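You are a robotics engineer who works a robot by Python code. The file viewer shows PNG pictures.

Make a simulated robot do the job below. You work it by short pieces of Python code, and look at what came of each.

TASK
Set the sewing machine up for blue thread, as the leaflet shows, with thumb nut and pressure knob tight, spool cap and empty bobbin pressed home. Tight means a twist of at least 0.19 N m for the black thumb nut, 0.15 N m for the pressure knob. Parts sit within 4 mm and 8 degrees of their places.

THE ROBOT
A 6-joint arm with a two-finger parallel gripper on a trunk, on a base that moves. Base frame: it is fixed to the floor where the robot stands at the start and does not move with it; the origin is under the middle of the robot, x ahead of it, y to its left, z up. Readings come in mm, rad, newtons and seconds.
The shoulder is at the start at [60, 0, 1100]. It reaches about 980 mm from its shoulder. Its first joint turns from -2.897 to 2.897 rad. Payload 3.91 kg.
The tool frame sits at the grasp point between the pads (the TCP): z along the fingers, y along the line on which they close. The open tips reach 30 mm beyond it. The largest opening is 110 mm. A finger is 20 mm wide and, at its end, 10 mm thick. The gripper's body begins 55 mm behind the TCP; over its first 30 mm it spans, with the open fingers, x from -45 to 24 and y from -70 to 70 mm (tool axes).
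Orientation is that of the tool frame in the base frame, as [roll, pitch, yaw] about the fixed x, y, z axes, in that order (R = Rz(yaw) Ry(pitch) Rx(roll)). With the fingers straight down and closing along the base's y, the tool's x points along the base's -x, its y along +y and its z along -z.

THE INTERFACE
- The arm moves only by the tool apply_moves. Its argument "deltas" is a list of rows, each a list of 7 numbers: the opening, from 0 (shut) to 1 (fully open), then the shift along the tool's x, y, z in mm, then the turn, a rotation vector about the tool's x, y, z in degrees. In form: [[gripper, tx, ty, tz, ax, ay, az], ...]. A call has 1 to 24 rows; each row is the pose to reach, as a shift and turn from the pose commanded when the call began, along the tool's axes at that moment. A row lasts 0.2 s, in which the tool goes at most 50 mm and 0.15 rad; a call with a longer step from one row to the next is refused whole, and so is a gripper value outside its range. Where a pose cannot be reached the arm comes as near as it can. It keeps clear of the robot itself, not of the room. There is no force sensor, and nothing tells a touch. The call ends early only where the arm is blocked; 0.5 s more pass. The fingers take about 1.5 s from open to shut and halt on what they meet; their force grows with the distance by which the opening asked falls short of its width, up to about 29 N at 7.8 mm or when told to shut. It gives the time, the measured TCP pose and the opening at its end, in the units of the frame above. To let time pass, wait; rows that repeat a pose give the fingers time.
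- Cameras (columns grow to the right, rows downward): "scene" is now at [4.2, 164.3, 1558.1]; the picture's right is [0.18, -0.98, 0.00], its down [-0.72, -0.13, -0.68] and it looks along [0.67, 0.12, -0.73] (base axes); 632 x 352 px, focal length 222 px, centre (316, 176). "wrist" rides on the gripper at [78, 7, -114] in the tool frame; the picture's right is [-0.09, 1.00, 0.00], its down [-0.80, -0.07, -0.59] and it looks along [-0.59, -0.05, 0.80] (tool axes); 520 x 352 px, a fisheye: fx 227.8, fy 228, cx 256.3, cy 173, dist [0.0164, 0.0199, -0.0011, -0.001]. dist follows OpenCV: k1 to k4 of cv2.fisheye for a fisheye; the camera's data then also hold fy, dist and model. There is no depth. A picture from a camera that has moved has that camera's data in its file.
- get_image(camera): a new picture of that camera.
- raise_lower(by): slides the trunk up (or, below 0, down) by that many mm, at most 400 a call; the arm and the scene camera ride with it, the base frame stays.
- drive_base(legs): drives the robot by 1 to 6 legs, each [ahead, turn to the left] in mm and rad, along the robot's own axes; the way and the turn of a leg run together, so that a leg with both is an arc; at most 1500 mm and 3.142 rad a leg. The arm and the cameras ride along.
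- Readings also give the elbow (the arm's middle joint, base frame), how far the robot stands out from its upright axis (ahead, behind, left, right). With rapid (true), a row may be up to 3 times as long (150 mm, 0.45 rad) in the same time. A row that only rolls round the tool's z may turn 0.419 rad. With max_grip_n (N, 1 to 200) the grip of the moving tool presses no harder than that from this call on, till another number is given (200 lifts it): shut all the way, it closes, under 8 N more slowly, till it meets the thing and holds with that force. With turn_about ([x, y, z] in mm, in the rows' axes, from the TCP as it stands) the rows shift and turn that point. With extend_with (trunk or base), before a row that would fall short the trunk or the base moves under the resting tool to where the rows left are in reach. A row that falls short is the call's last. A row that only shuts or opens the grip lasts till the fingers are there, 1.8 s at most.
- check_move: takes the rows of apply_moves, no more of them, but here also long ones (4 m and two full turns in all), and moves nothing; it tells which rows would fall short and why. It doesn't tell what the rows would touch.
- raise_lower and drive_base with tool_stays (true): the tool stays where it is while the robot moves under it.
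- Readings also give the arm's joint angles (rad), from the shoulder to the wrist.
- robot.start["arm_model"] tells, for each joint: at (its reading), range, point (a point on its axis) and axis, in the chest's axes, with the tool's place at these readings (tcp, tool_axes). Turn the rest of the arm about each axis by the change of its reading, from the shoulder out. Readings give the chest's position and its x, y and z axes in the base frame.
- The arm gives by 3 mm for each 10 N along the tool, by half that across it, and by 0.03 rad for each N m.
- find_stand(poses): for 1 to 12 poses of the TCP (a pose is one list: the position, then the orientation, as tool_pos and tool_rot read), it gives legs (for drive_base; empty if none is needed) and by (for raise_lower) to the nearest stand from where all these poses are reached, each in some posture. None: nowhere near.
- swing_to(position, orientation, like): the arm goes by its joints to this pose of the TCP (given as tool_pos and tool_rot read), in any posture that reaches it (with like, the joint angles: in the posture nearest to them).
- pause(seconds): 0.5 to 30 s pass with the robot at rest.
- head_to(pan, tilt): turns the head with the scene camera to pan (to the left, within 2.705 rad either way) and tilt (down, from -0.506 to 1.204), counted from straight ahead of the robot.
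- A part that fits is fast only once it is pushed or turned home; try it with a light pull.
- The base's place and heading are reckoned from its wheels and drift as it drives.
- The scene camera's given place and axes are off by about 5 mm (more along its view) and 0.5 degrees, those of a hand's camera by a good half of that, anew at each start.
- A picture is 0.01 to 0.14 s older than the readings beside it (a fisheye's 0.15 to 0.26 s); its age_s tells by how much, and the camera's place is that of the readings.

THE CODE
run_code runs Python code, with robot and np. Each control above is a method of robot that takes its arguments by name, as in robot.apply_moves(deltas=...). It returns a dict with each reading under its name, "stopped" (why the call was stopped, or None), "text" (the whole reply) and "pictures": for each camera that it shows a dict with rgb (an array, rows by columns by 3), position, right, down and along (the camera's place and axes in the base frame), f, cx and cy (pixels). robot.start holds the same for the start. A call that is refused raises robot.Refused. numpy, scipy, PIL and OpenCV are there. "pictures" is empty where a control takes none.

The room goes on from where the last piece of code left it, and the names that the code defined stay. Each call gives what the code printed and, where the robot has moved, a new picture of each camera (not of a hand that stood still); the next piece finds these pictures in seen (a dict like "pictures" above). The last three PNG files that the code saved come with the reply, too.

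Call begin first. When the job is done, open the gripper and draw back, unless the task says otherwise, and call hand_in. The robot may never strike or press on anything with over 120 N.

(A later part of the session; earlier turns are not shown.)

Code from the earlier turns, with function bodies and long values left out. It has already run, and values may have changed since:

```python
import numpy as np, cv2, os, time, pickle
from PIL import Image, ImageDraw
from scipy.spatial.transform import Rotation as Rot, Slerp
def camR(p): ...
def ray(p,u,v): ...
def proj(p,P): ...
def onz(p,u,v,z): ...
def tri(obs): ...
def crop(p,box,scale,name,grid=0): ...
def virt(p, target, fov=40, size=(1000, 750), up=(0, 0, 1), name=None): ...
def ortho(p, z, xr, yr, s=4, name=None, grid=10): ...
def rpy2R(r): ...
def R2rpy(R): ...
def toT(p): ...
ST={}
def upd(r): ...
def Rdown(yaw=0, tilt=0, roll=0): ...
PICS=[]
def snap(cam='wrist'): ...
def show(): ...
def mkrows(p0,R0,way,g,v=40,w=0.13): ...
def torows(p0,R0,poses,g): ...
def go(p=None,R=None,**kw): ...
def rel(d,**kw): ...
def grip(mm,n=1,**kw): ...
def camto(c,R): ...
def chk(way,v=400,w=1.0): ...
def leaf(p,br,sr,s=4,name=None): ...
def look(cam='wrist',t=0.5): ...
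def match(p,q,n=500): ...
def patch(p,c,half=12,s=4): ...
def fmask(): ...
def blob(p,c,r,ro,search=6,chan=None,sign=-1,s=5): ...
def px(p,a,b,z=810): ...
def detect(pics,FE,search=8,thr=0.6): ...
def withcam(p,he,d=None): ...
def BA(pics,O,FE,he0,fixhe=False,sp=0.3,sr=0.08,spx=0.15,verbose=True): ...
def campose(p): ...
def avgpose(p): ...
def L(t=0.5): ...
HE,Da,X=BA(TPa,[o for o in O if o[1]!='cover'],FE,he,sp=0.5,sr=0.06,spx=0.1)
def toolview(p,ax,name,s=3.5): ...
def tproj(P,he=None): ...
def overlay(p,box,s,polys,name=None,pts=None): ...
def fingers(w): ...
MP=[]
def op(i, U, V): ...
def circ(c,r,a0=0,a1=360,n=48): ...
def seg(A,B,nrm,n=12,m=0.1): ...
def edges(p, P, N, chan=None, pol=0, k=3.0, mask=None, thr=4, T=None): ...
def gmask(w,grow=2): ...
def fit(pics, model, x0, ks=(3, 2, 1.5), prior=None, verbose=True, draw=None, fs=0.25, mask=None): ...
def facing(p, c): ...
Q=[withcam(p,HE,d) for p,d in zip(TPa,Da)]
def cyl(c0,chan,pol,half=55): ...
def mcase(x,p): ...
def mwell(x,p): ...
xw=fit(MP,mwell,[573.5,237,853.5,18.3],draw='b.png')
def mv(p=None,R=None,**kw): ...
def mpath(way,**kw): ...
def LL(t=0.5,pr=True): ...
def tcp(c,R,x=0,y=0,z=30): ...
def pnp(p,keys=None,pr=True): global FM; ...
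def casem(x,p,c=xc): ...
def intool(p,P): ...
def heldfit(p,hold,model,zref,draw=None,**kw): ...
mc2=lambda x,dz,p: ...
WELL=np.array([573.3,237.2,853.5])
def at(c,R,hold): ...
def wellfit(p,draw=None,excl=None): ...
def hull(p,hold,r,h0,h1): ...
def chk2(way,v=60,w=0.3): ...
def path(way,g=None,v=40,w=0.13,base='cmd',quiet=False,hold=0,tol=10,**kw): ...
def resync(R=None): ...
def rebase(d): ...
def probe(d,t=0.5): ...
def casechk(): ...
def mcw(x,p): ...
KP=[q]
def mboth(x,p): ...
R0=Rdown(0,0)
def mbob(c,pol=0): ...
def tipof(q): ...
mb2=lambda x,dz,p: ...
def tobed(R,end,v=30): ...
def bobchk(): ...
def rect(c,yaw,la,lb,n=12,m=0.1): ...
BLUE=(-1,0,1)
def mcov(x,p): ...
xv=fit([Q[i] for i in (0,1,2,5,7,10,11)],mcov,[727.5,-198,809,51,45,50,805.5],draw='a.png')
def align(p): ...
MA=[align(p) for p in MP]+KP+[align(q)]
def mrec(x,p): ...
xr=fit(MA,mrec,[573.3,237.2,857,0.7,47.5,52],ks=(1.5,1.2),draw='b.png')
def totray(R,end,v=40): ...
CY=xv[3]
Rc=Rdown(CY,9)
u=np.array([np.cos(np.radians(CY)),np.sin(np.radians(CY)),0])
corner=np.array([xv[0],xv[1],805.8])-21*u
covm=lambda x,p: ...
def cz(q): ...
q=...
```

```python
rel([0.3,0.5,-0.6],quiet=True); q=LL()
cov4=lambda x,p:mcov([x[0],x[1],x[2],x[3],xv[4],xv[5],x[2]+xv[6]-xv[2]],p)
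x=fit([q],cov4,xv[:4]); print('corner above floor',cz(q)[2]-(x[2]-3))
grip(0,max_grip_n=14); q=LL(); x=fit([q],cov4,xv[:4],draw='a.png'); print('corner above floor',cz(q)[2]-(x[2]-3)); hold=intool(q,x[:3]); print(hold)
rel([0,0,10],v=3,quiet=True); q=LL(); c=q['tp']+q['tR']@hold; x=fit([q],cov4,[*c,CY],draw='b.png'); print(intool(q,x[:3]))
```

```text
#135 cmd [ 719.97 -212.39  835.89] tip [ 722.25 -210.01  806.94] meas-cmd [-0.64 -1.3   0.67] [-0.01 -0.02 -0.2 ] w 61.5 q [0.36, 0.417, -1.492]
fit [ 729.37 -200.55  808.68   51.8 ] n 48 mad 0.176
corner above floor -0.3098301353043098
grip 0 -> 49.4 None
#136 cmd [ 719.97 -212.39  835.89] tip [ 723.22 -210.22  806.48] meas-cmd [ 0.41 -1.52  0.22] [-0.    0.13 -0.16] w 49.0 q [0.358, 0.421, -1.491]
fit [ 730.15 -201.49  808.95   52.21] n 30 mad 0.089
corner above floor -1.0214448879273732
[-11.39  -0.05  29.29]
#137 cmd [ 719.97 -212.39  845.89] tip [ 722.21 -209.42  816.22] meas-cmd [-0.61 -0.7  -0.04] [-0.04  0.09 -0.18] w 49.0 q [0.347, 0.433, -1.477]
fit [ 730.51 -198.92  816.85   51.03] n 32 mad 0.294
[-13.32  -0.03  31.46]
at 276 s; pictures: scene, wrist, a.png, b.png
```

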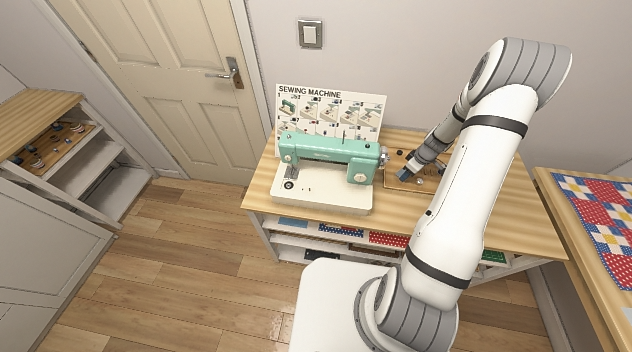

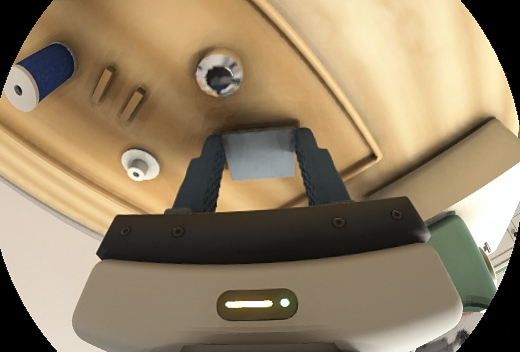

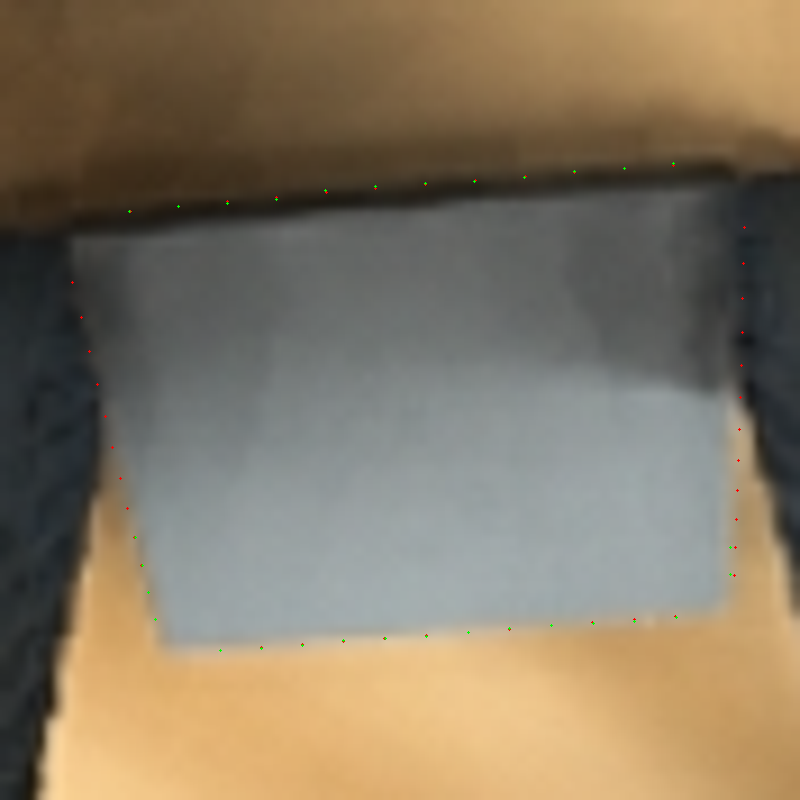

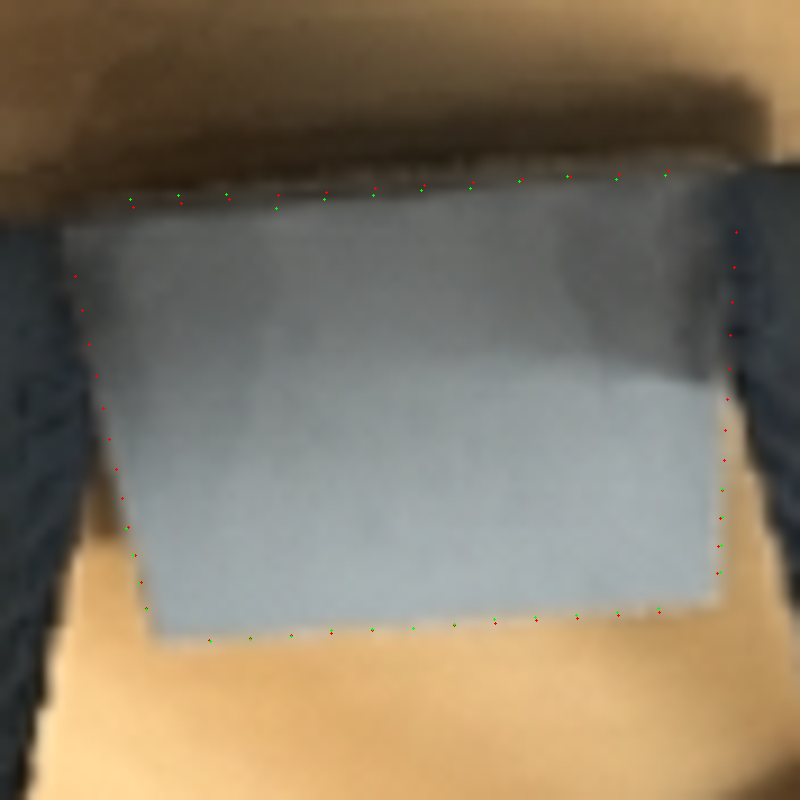

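```python
def getp(i): 
    p=PICS[i]; return withcam(avgpose(p),HE)
def covfar(x,p,z):
    r=rect([x[0],x[1],z],x[2],45.9,50,16,0.04); return [(*r[0],BLUE,-1),(r[2][0][10:],r[2][1][10:],BLUE,-1),(r[3][0][10:],r[3][1][10:],BLUE,-1)]
for i in (136,137):
    p=getp(i); z=cz(p)[2]+3.0; c=p['tp']+p['tR']@hold
    x=fit([p],lambda x,p:covfar(x,p,z),[c[0],c[1],CY],mask=gmask(p['w'],0)); hc=intool(p,[x[0],x[1],z]); Rcov=p['tR'].T@Rot.from_euler('z',x[2],degrees=True).as_matrix(); print(hc,Rot.from_matrix(Rcov.T@Rc.T@Rot.from_euler('z',CY,degrees=True).as_matrix()).as_rotvec(degrees=True))
hold=hc
R9=Rdown(0.77,9)
tobed(R9,at([560,237.2,885],R9,hold),v=25)
REC=np.array([573.33,237.15,857.2])
def covpts(q,dz=0,g=0):
    c=q['tp']+q['tR']@hold; Rw=q['tR']@Rcov
    return np.array([c+Rw@[sx*(23+g),sy*(25+g),dz] for sx,sy in((1,1),(1,-1),(-1,-1),(-1,1),(1,1))])
def densify(P,n=10): return np.vstack([np.linspace(a,b,n) for a,b in zip(P[:-1],P[1:])])
def rectpts(c,yaw,la,lb):
    Rw=Rot.from_euler('z',yaw,degrees=True).as_matrix(); return densify(np.array([c+Rw@[sx*la/2,sy*lb/2,0] for sx,sy in((1,1),(1,-1),(-1,-1),(-1,1),(1,1))]))
q=LL()
overlay(q,np.array([160,70,360,200]),6,[(proj(q,densify(covpts(q))),(255,0,0)),(proj(q,rectpts(REC,0.77,47.5,52)),(0,255,0))],'a.png')
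```

```text
fit [ 730.96 -200.71   51.96] n 28 mad 0.042
[-12.34  -0.2   30.47] [ 0.1   0.08 -0.14]
fit [ 729.98 -199.95   52.12] n 28 mad 0.056
[-12.32  -0.24  30.46] [ 0.05  0.09 -0.32]
#138 cmd [543.06 237.22 913.16] tip [547.47 235.99 882.61] meas-cmd [-0.38 -1.16 -0.93] [-0.23 -0.18 -0.02] w 49.0 q [-0.304, 0.419, 1.11]
at 287 s; pictures: scene, wrist, a.png
```

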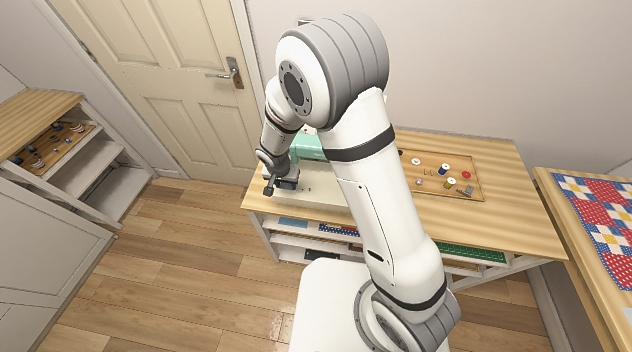

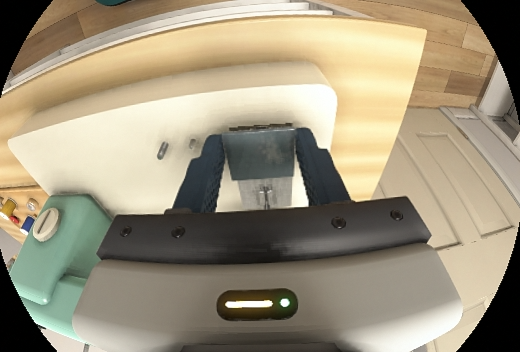

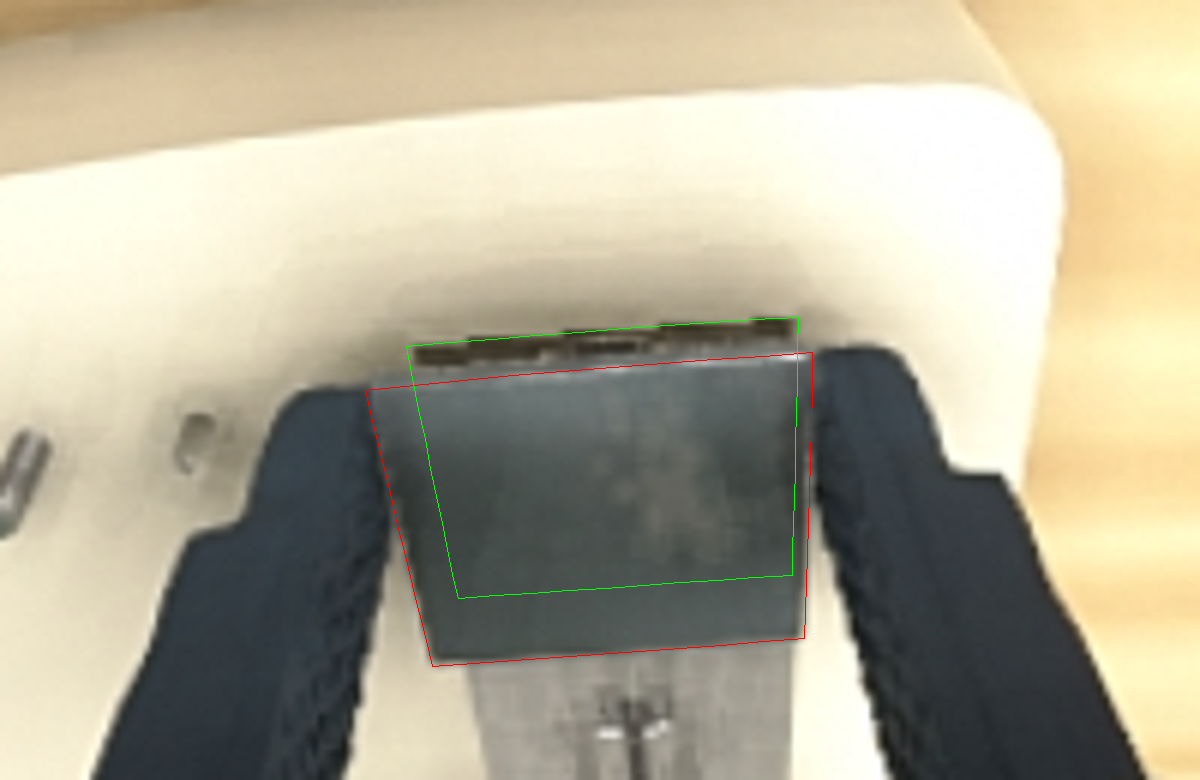

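```python
def sil(c,r,z0,z1,p,chan=None,pol=1,n=10):
    d=p['position'][:2]-np.asarray(c[:2]); d/=np.linalg.norm(d); nn=np.array([-d[1],d[0],0]); out=[]
    for s in(1,-1):
        P=np.array([[c[0],c[1],z] for z in np.linspace(z0,z1,n)])+s*r*nn
        out.append((P,np.tile(s*nn,(n,1)),chan,pol,np.tile([0,0,1.],(n,1))))
    return out
def mstud(z1):
    def m(x,p):
        f=facing(p,[x[0],x[1],0]); return sil(x,x[2],858.5,z1,p)+[(*circ([x[0],x[1],857.2],x[2],f-50,f+50,5),None,1)]
    return m
xs=fit(MA,mstud(872),[561,153.7,3],ks=(1.5,1.2),draw='a.png')
xp=fit(MA,mstud(862.5),[560.4,179.8,2.5],ks=(1.5,1.2),draw='b.png')
print(np.hypot(*(xs-xp)[:2]),np.degrees(np.arctan2(xs[0]-xp[0],xp[1]-xs[1])))
```

```text
fit [560.42 153.33   2.9 ] n 269 mad 0.193
fit [560.08 179.6    2.45] n 308 mad 0.193
26.26783553409441 0.7287859484001751
at 287 s; pictures: a.png, b.png
```

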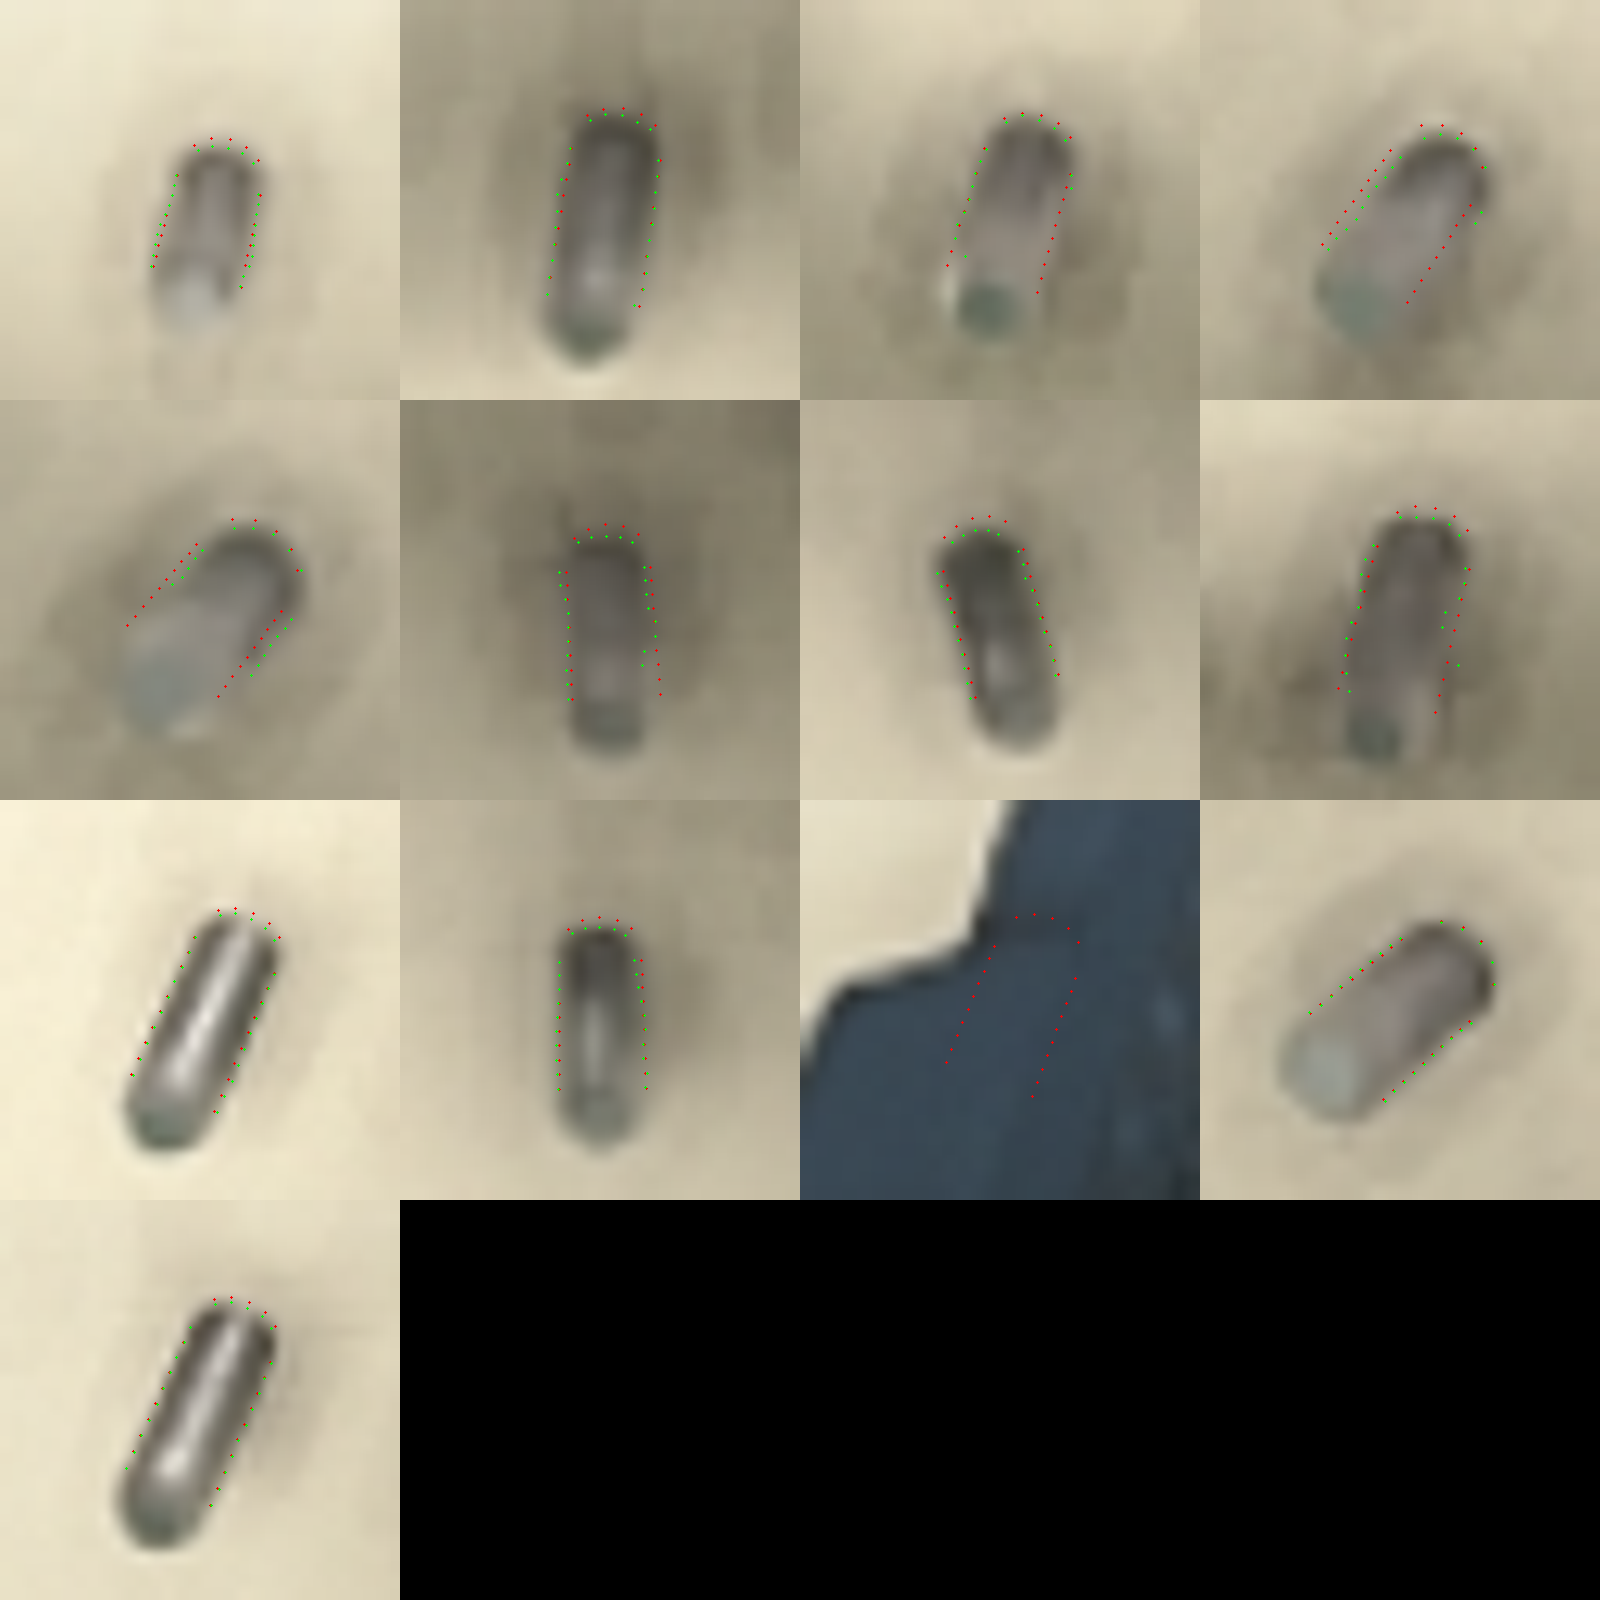

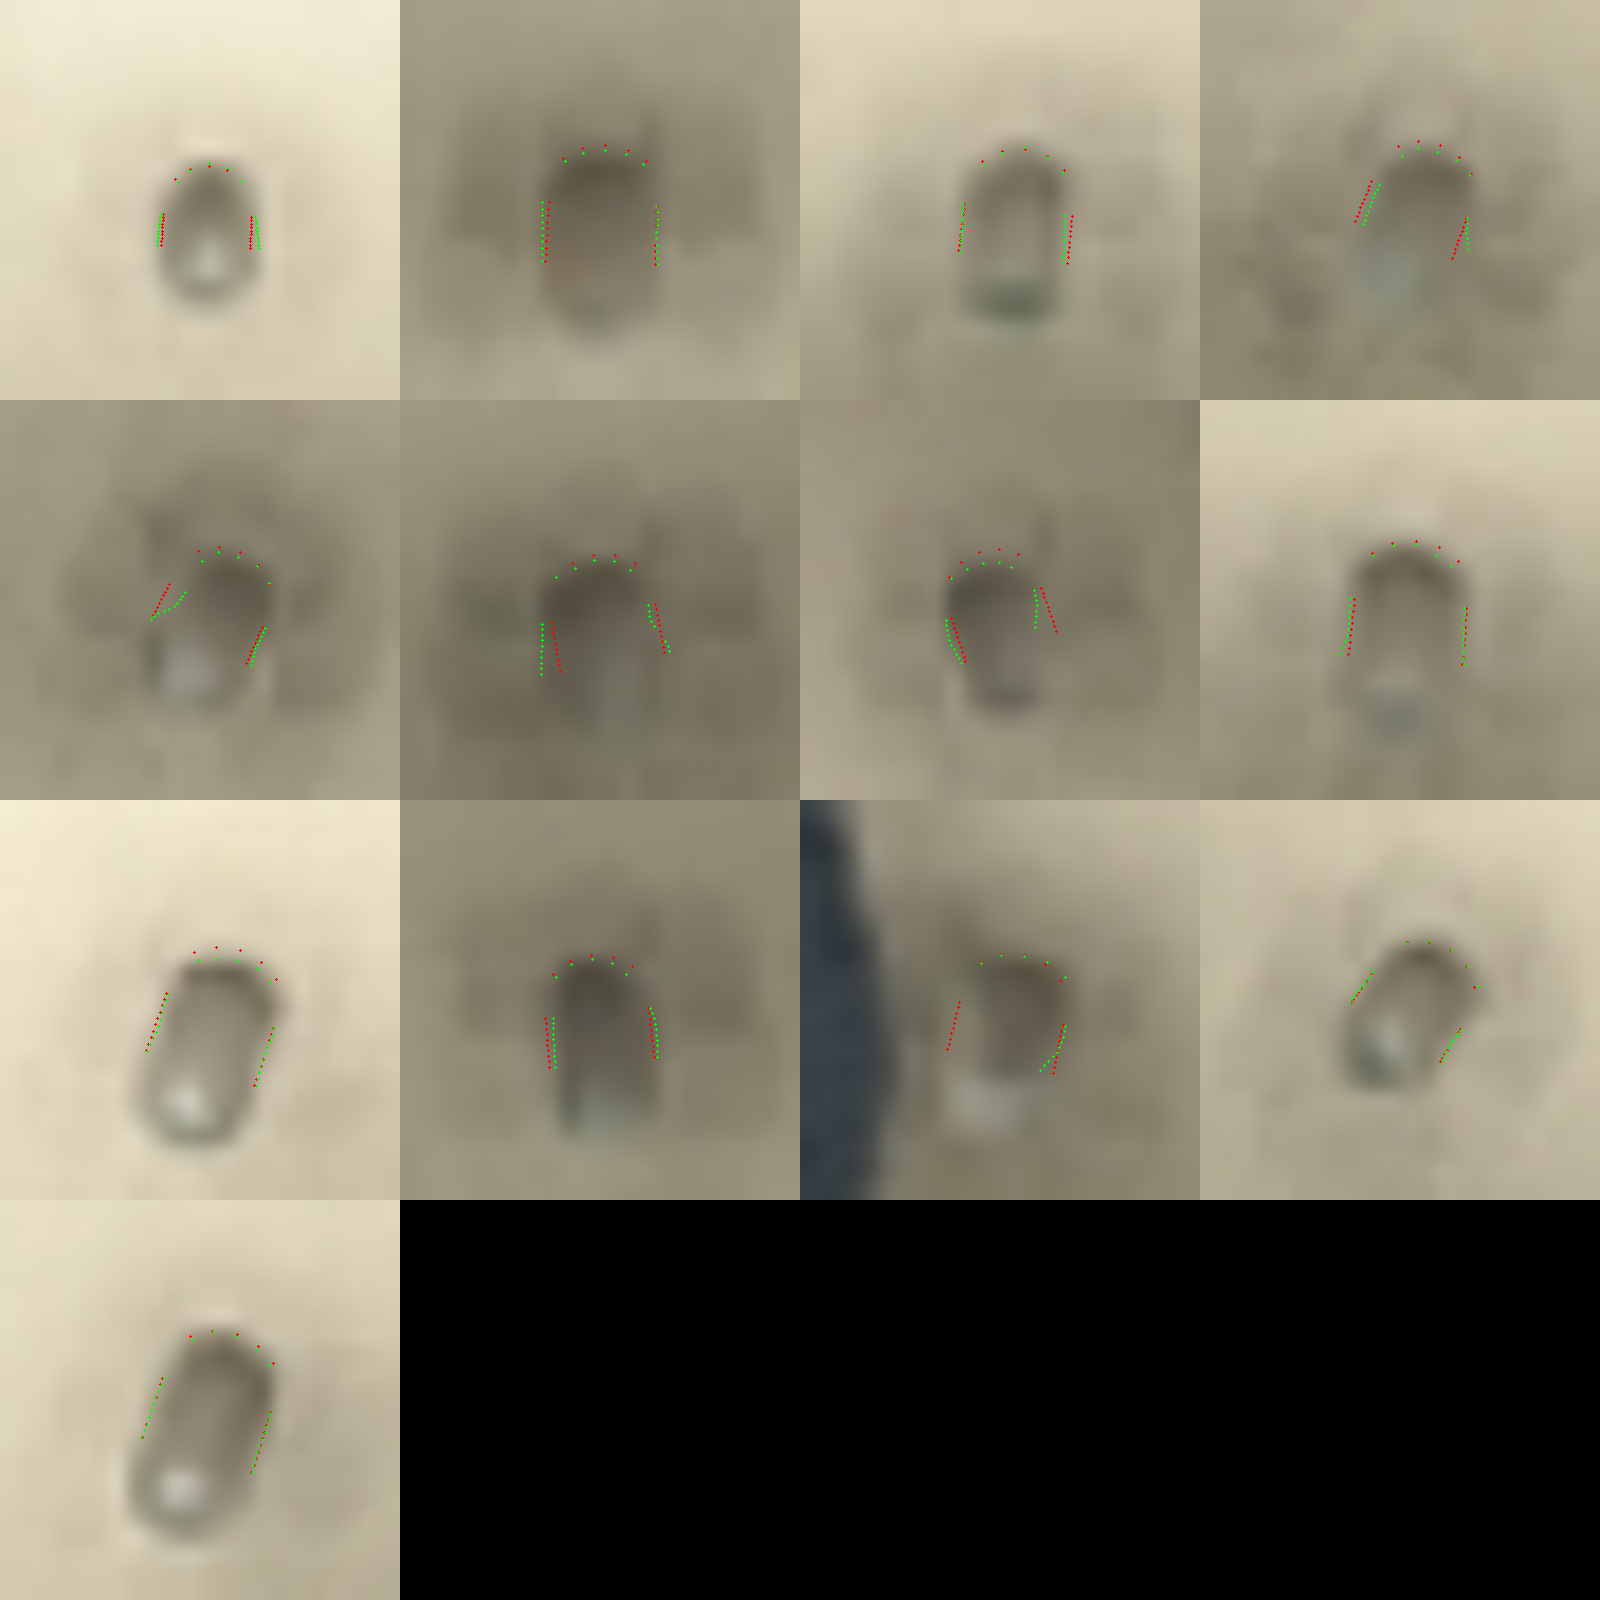

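```python
MY=np.radians(0.77); MU=np.array([np.cos(MY),np.sin(MY),0]); MV=np.array([-MU[1],MU[0],0])
def mp(u,v,z=0): return REC+u*MU+v*MV+[0,0,z]
def medges(x,p):
    return [(*seg(mp(x[0],35),mp(x[0],-140),-MU,30,0),None,-1),
            (*seg(mp(-35,x[1]),mp(90,x[1]),MV,20,0),(0,0,1),-1),
            (*seg(mp(30,x[2]),mp(82,x[2]),MV,12,0),None,1),(*seg(mp(30,x[3]),mp(82,x[3]),-MV,12,0),None,1)]
refs=[MA[0],MA[2],MA[7],MA[8],MA[10],MA[12]]
for p in refs: fit([p],medges,[-56,61,27,-27],ks=(3,2),prior=[5]*4)
xe_=fit(refs,medges,[-56,61,27,-27],ks=(3,2),draw='a.png')
def shifted(p,d):
    p=dict(p); p['position']=p['position']+d; p['tp']=p['tp']+d; return p
def machfit(p,parts='est',excl=None,draw=None,ks=(3,2,1.5),pz=0.5):
    M=gmask(p['w']).copy()
    if excl is not None: cv2.fillConvexPoly(M,cv2.convexHull(proj(p,excl).round().astype(np.int32)),1)
    def m(x,p):
        cs=[]
        if 'e' in parts: cs+=medges(xe_,p)
        if 's' in parts: cs+=mstud(872)(xs,p)
        if 't' in parts: cs+=mstud(862.5)(xp,p)
        if 'r' in parts: cs+=mrec(xr,p)
        if 'w' in parts: cs+=mwell(xw,p)
        return [(c[0]-x,)+tuple(c[1:]) for c in cs]
    d=fit([p],m,[0,0,0],ks=ks,prior=[1,1,pz],mask=M,draw=draw,verbose=False); return shifted(p,d),d
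for i in (69,105,107,129,122,124,126):
    p=getp(i); print(i,machfit(p,'est')[1],machfit(p,'rw',excl=hull(p,np.array([2.5,0,26]),13,1,-12) if i in(122,124,126) else None)[1])
```

```text
fit [-56.47  60.58  27.14 -27.35] n 65 mad 0.112
fit [-56.47  60.36  27.06 -27.14] n 49 mad 0.132
fit [-56.49  60.55  27.14 -27.45] n 66 mad 0.098
fit [-56.23  60.4   27.18 -27.37] n 67 mad 0.089
fit [-56.52  60.73  27.02 -27.22] n 48 mad 0.109
fit [-56.39  60.58  27.22 -27.34] n 66 mad 0.075
fit [-56.41  60.54  27.15 -27.34] n 337 mad 0.132
69 [-0.38  0.43  0.06] [ 0.08  0.26 -0.77]
105 [ 0.04  0.61 -0.06] [0.16 0.54 0.07]
107 [-0.25 -0.06 -0.15] [-0.81 -0.04  0.59]
129 [-0.48  0.91 -0.13] [-0.42  0.88 -0.09]
122 [ 0.27 -0.24  0.3 ] [ 0.48 -0.24 -0.06]
124 [-0.08  1.13 -0.79] [-0.16  1.08 -0.53]
126 [ 0.25  0.15 -0.  ] [ 0.41  0.03 -0.  ]
at 287 s; pictures: a.png
```

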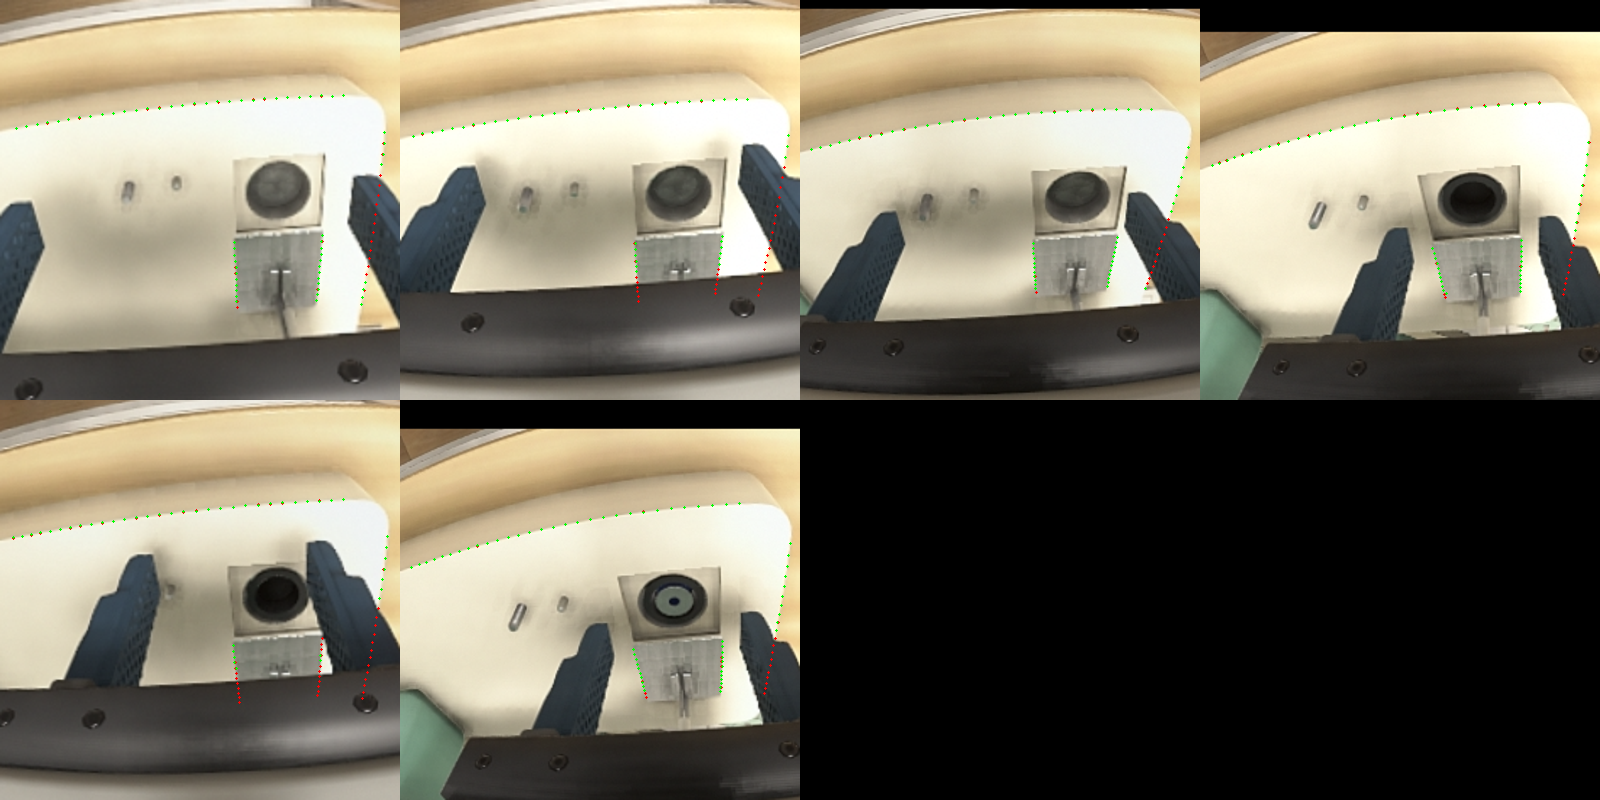

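```python
def covstate(draw=None):
    q=LL(pr=False); q,d=machfit(q,'est',excl=np.vstack([covpts(q,0,1.5),covpts(q,-3,1.5)]),draw=draw)
    c=q['tp']+q['tR']@hold; Rw=q['tR']@Rcov; e=Rot.from_matrix(Rw).as_euler('ZYX',degrees=True)
    print('#%d'%q['id'],'cover-rec',c-REC,'ypr',e,'true-cmd',q['tp']-q['cp'],'d',d); return q,c,e
def servo(state,target,R,hold,tol,n=10,gain=0.5,v=3):
    for i in range(n):
        mv(at(target,R,hold),R,v=v); out=state(); q,c=out[:2]; e=c-target
        if np.all(np.abs(e)<=tol): print('ok'); return out
        rebase(gain*(q['tp']+q['tR']@hold-(ST['cp']+ST['cR']@hold)))
    print('not converged'); return out
ST['cR']=Rot.from_rotvec([-0.15,-0.1,0],degrees=True).as_matrix()@ST['cR']
q,c,e=servo(covstate,REC+[0,0,9],R9,hold,np.array([1,1,1]),n=4,v=6)
R9=Rot.from_euler('z',0.77-e[0],degrees=True).as_matrix()@R9
q,c,e=servo(covstate,REC+[0,0,4.0],R9,hold,np.array([.35,.45,0.9]),n=14,gain=0.4)
overlay(q,np.array([190,100,330,190]),9,[(proj(q,densify(covpts(q,-3))),(255,0,0)),(proj(q,rectpts(REC,0.77,47.5,52)),(0,255,0))],'a.png')
```

```text
#139 cover-rec [ 0.37 -0.61  6.94] ypr [ 1.12 -0.21  0.19] true-cmd [ 0.32 -0.74 -2.1 ] d [-0.67 -0.07 -0.29]
#140 cover-rec [0.18 0.39 8.06] ypr [ 1.14 -0.16  0.21] true-cmd [ 0.14  0.25 -0.96] d [ 0.41 -0.24 -0.53]
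ok
#141 cover-rec [-0.57  0.28  3.66] ypr [ 0.58 -0.23  0.25] true-cmd [-0.64  0.18 -0.38] d [-0.68  0.41 -0.06]
#142 cover-rec [-0.59  0.28  3.67] ypr [ 0.58 -0.23  0.25] true-cmd [-0.66  0.18 -0.37] d [-0.7   0.41 -0.05]
#143 cover-rec [ 0.71 -0.45  4.43] ypr [ 0.56 -0.18  0.24] true-cmd [ 0.66 -0.55  0.41] d [-0.49  0.25 -0.79]
#144 cover-rec [ 0.66 -0.5   3.55] ypr [ 0.6  -0.15  0.1 ] true-cmd [ 0.63 -0.54 -0.47] d [0.41 0.12 0.08]
#145 cover-rec [ 0.59 -0.45  3.56] ypr [ 0.6  -0.15  0.1 ] true-cmd [ 0.56 -0.5  -0.46] d [0.35 0.16 0.09]
#146 cover-rec [-0.22 -0.7   3.73] ypr [ 0.6  -0.19  0.1 ] true-cmd [-0.27 -0.74 -0.3 ] d [-0.01  0.26 -0.71]
#147 cover-rec [ 0.04 -0.76  4.37] ypr [ 0.57 -0.19  0.25] true-cmd [-0.01 -0.86  0.34] d [ 0.29  0.03 -0.27]
#148 cover-rec [-0.25  0.45  4.21] ypr [ 0.65 -0.2   0.27] true-cmd [-0.3   0.32  0.18] d [-0.24  0.57  0.26]
#149 cover-rec [-0.2   0.44  4.22] ypr [ 0.61 -0.17  0.27] true-cmd [-0.24  0.32  0.2 ] d [-0.23  0.59  0.23]
ok
at 298 s; pictures: scene, wrist, a.png
```

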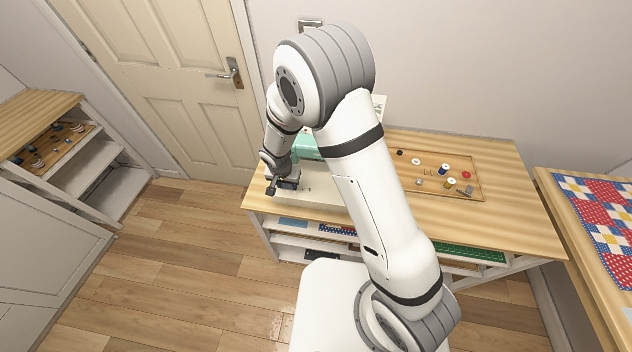

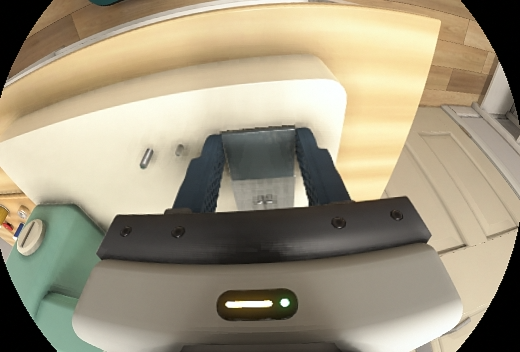

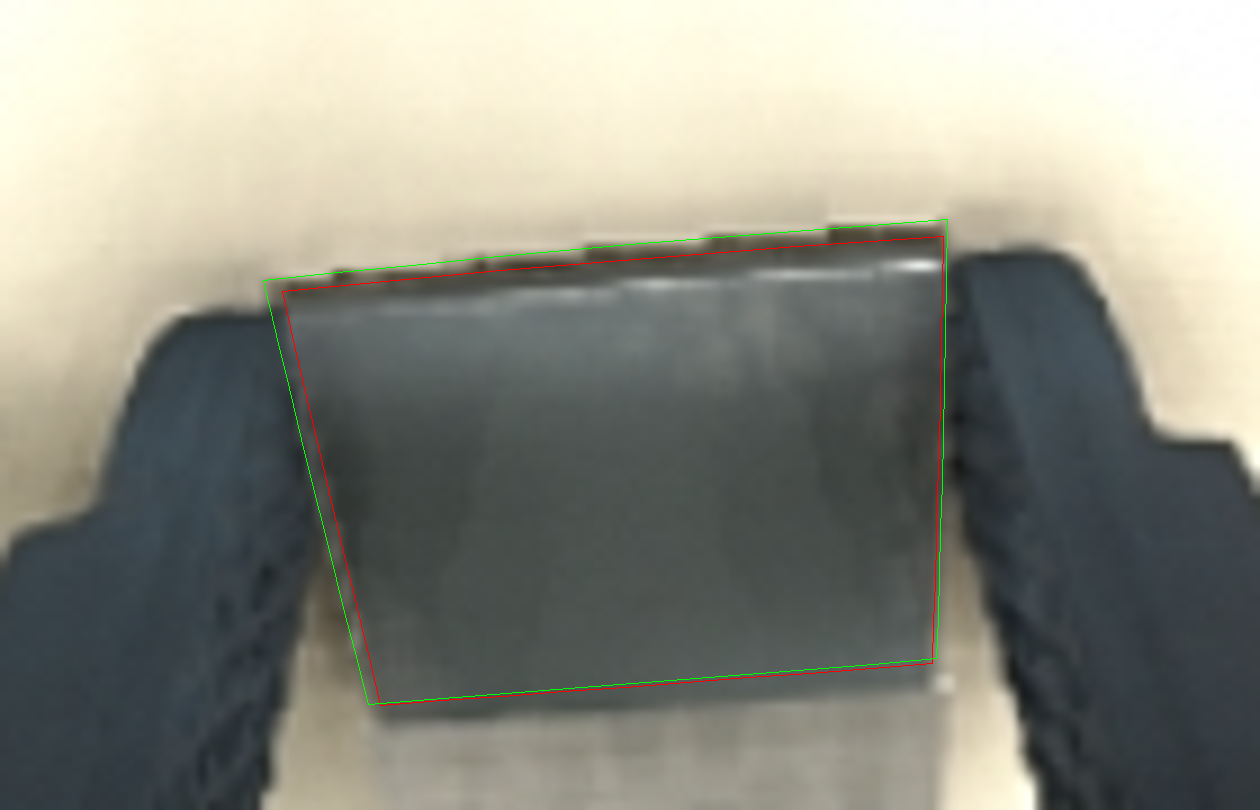

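```python
grip(55,n=2); q=LL(); crop(q,(190,100,330,190),7,'a.png')
rel([-5,0,20],v=8,quiet=True); grip(75); q=LL(); q,d=machfit(q,'est'); V1=q
mv([530,215,925],Rdown(55,0)); q=LL(); V2=q
Is=[np.array(ortho(p,857.2,(540,610),(200,275),10,None,10)) for p in (V1,V2)]
Image.fromarray(np.hstack(Is)).save('b.png')
```

```text
grip 55 -> 55.1 None
#150 cmd [556.39 237.28 889.36] tip [561.19 237.28 859.5 ] meas-cmd [ 0.07 -0.19 -0.23] [ 0.32 -0.08 -0.07] w 55.1 q [-0.309, 0.379, 1.107]
grip 75 -> 75.0 None
#151 cmd [551.39 237.28 909.36] tip [556.69 236.39 880.93] meas-cmd [ 0.56 -1.05  1.19] [ 0.27 -0.09 -0.08] w 75.0 q [-0.284, 0.417, 1.084]
#152 cmd [530. 215. 925.] tip [528.81 214.61 894.89] meas-cmd [-1.2  -0.6  -0.11] [ 0.41 -0.02 -0.26] w 75.0 q [0.007, 0.531, -0.175]
at 304 s; pictures: scene, wrist, a.png, b.png
```

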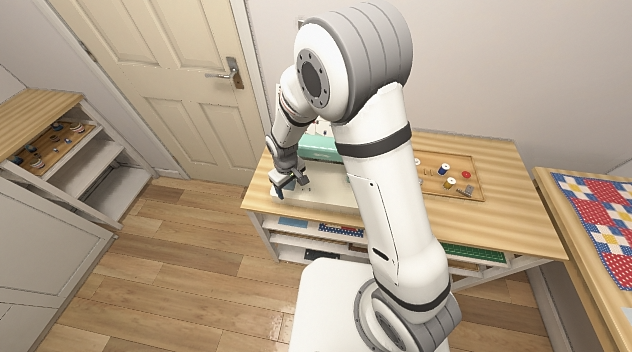

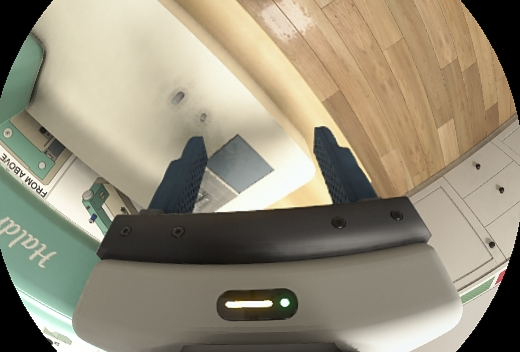

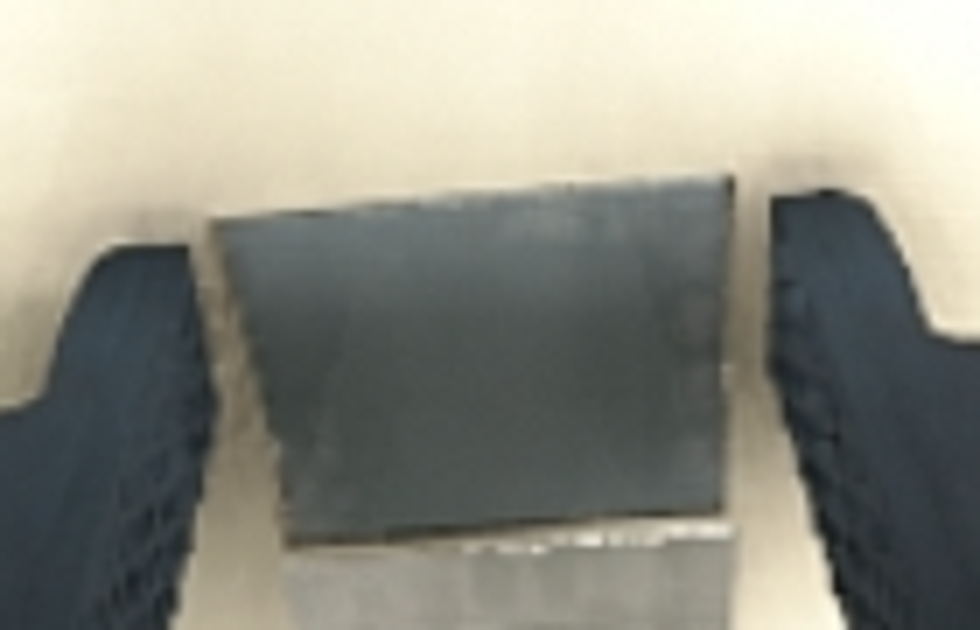

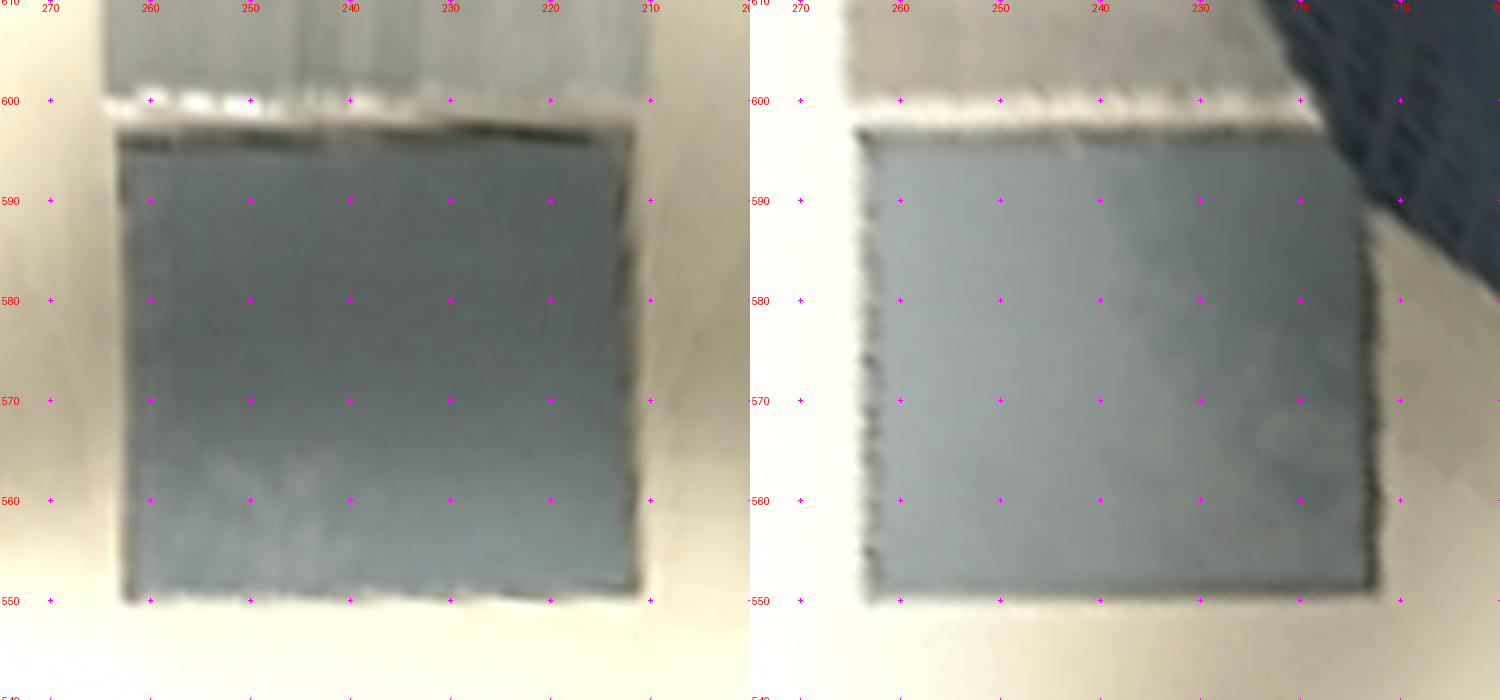

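```python
mv([530,215,960],R0)
totray(Rdown(60,8),[680,-440,900]); GP=[pnp(LL())]
for p,R in [([690,-450,890],Rdown(130,10)),([700,-440,900],Rdown(0,10)),([690,-440,900],Rdown(-45,15))]:
    mv(p,R,w=0.14); GP.append(pnp(LL()))
Is=[virt(p,[690,-440,812],42,(800,600))['rgb'] for p in GP]
Image.fromarray(np.vstack([np.hstack(Is[i:i+2]) for i in range(0,4,2)])).save('a.png')
Is=[np.array(ortho(p,809,(640,740),(-495,-375),6,None,10)) for p in GP]
Image.fromarray(np.vstack([np.hstack(Is[i:i+2]) for i in range(0,4,2)])).save('b.png')
```

```text
#153 cmd [ 680. -440.  900.] tip [ 681.96 -438.75  869.46] meas-cmd [-0.15 -2.41 -0.84] [ 0.09 -0.02 -0.14] w 75.0 q [0.208, 0.749, -1.868]
   pnp ['ys', 'g1', 'g2'] [ 0.19  0.68 -1.23 -0.01 -0.    0.01] res 1.5 tip [ 682.16 -438.08  868.22] true-cmd [ 0.05 -1.73 -2.07]
#154 cmd [ 690. -450.  890.] tip [ 684.26 -447.01  859.41] meas-cmd [-2.45 -1.01 -1.04] [ 0.02 -0.12  0.04] w 75.0 q [0.051, 0.96, -2.939]
   pnp ['bs', 'felt', 'cap', 'nut', 'g1', 'g2'] [-0.09  0.19  0.02  0.    0.03 -0.04] res 2.9 tip [ 684.16 -446.82  859.43] true-cmd [-2.54 -0.81 -1.02]
#155 cmd [ 700. -440.  900.] tip [ 704.41 -440.84  869.62] meas-cmd [-0.83 -0.92 -0.84] [ 0.16 -0.06 -0.02] w 75.0 q [0.206, 0.548, -0.803]
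   pnp ['ys', 'felt', 'cap', 'nut', 'g1', 'g2'] [ 0.37  0.43 -0.39  0.01 -0.02 -0.02] res 1.6 tip [ 704.78 -440.4   869.23] true-cmd [-0.47 -0.49 -1.23]
#156 cmd [ 690. -440.  900.] tip [ 694.39 -446.    870.35] meas-cmd [-1.2  -0.64 -0.67] [ 0.25 -0.17  0.11] w 75.0 q [-0.131, 0.354, 0.309]
   pnp ['bs', 'ys', 'cap', 'g1', 'g2'] [ 0.9  -1.63 -0.72 -0.04 -0.02  0.01] res 1.8 tip [ 695.3  -447.65  869.64] true-cmd [-0.31 -2.28 -1.38]
at 322 s; pictures: scene, wrist, a.png, b.png
```

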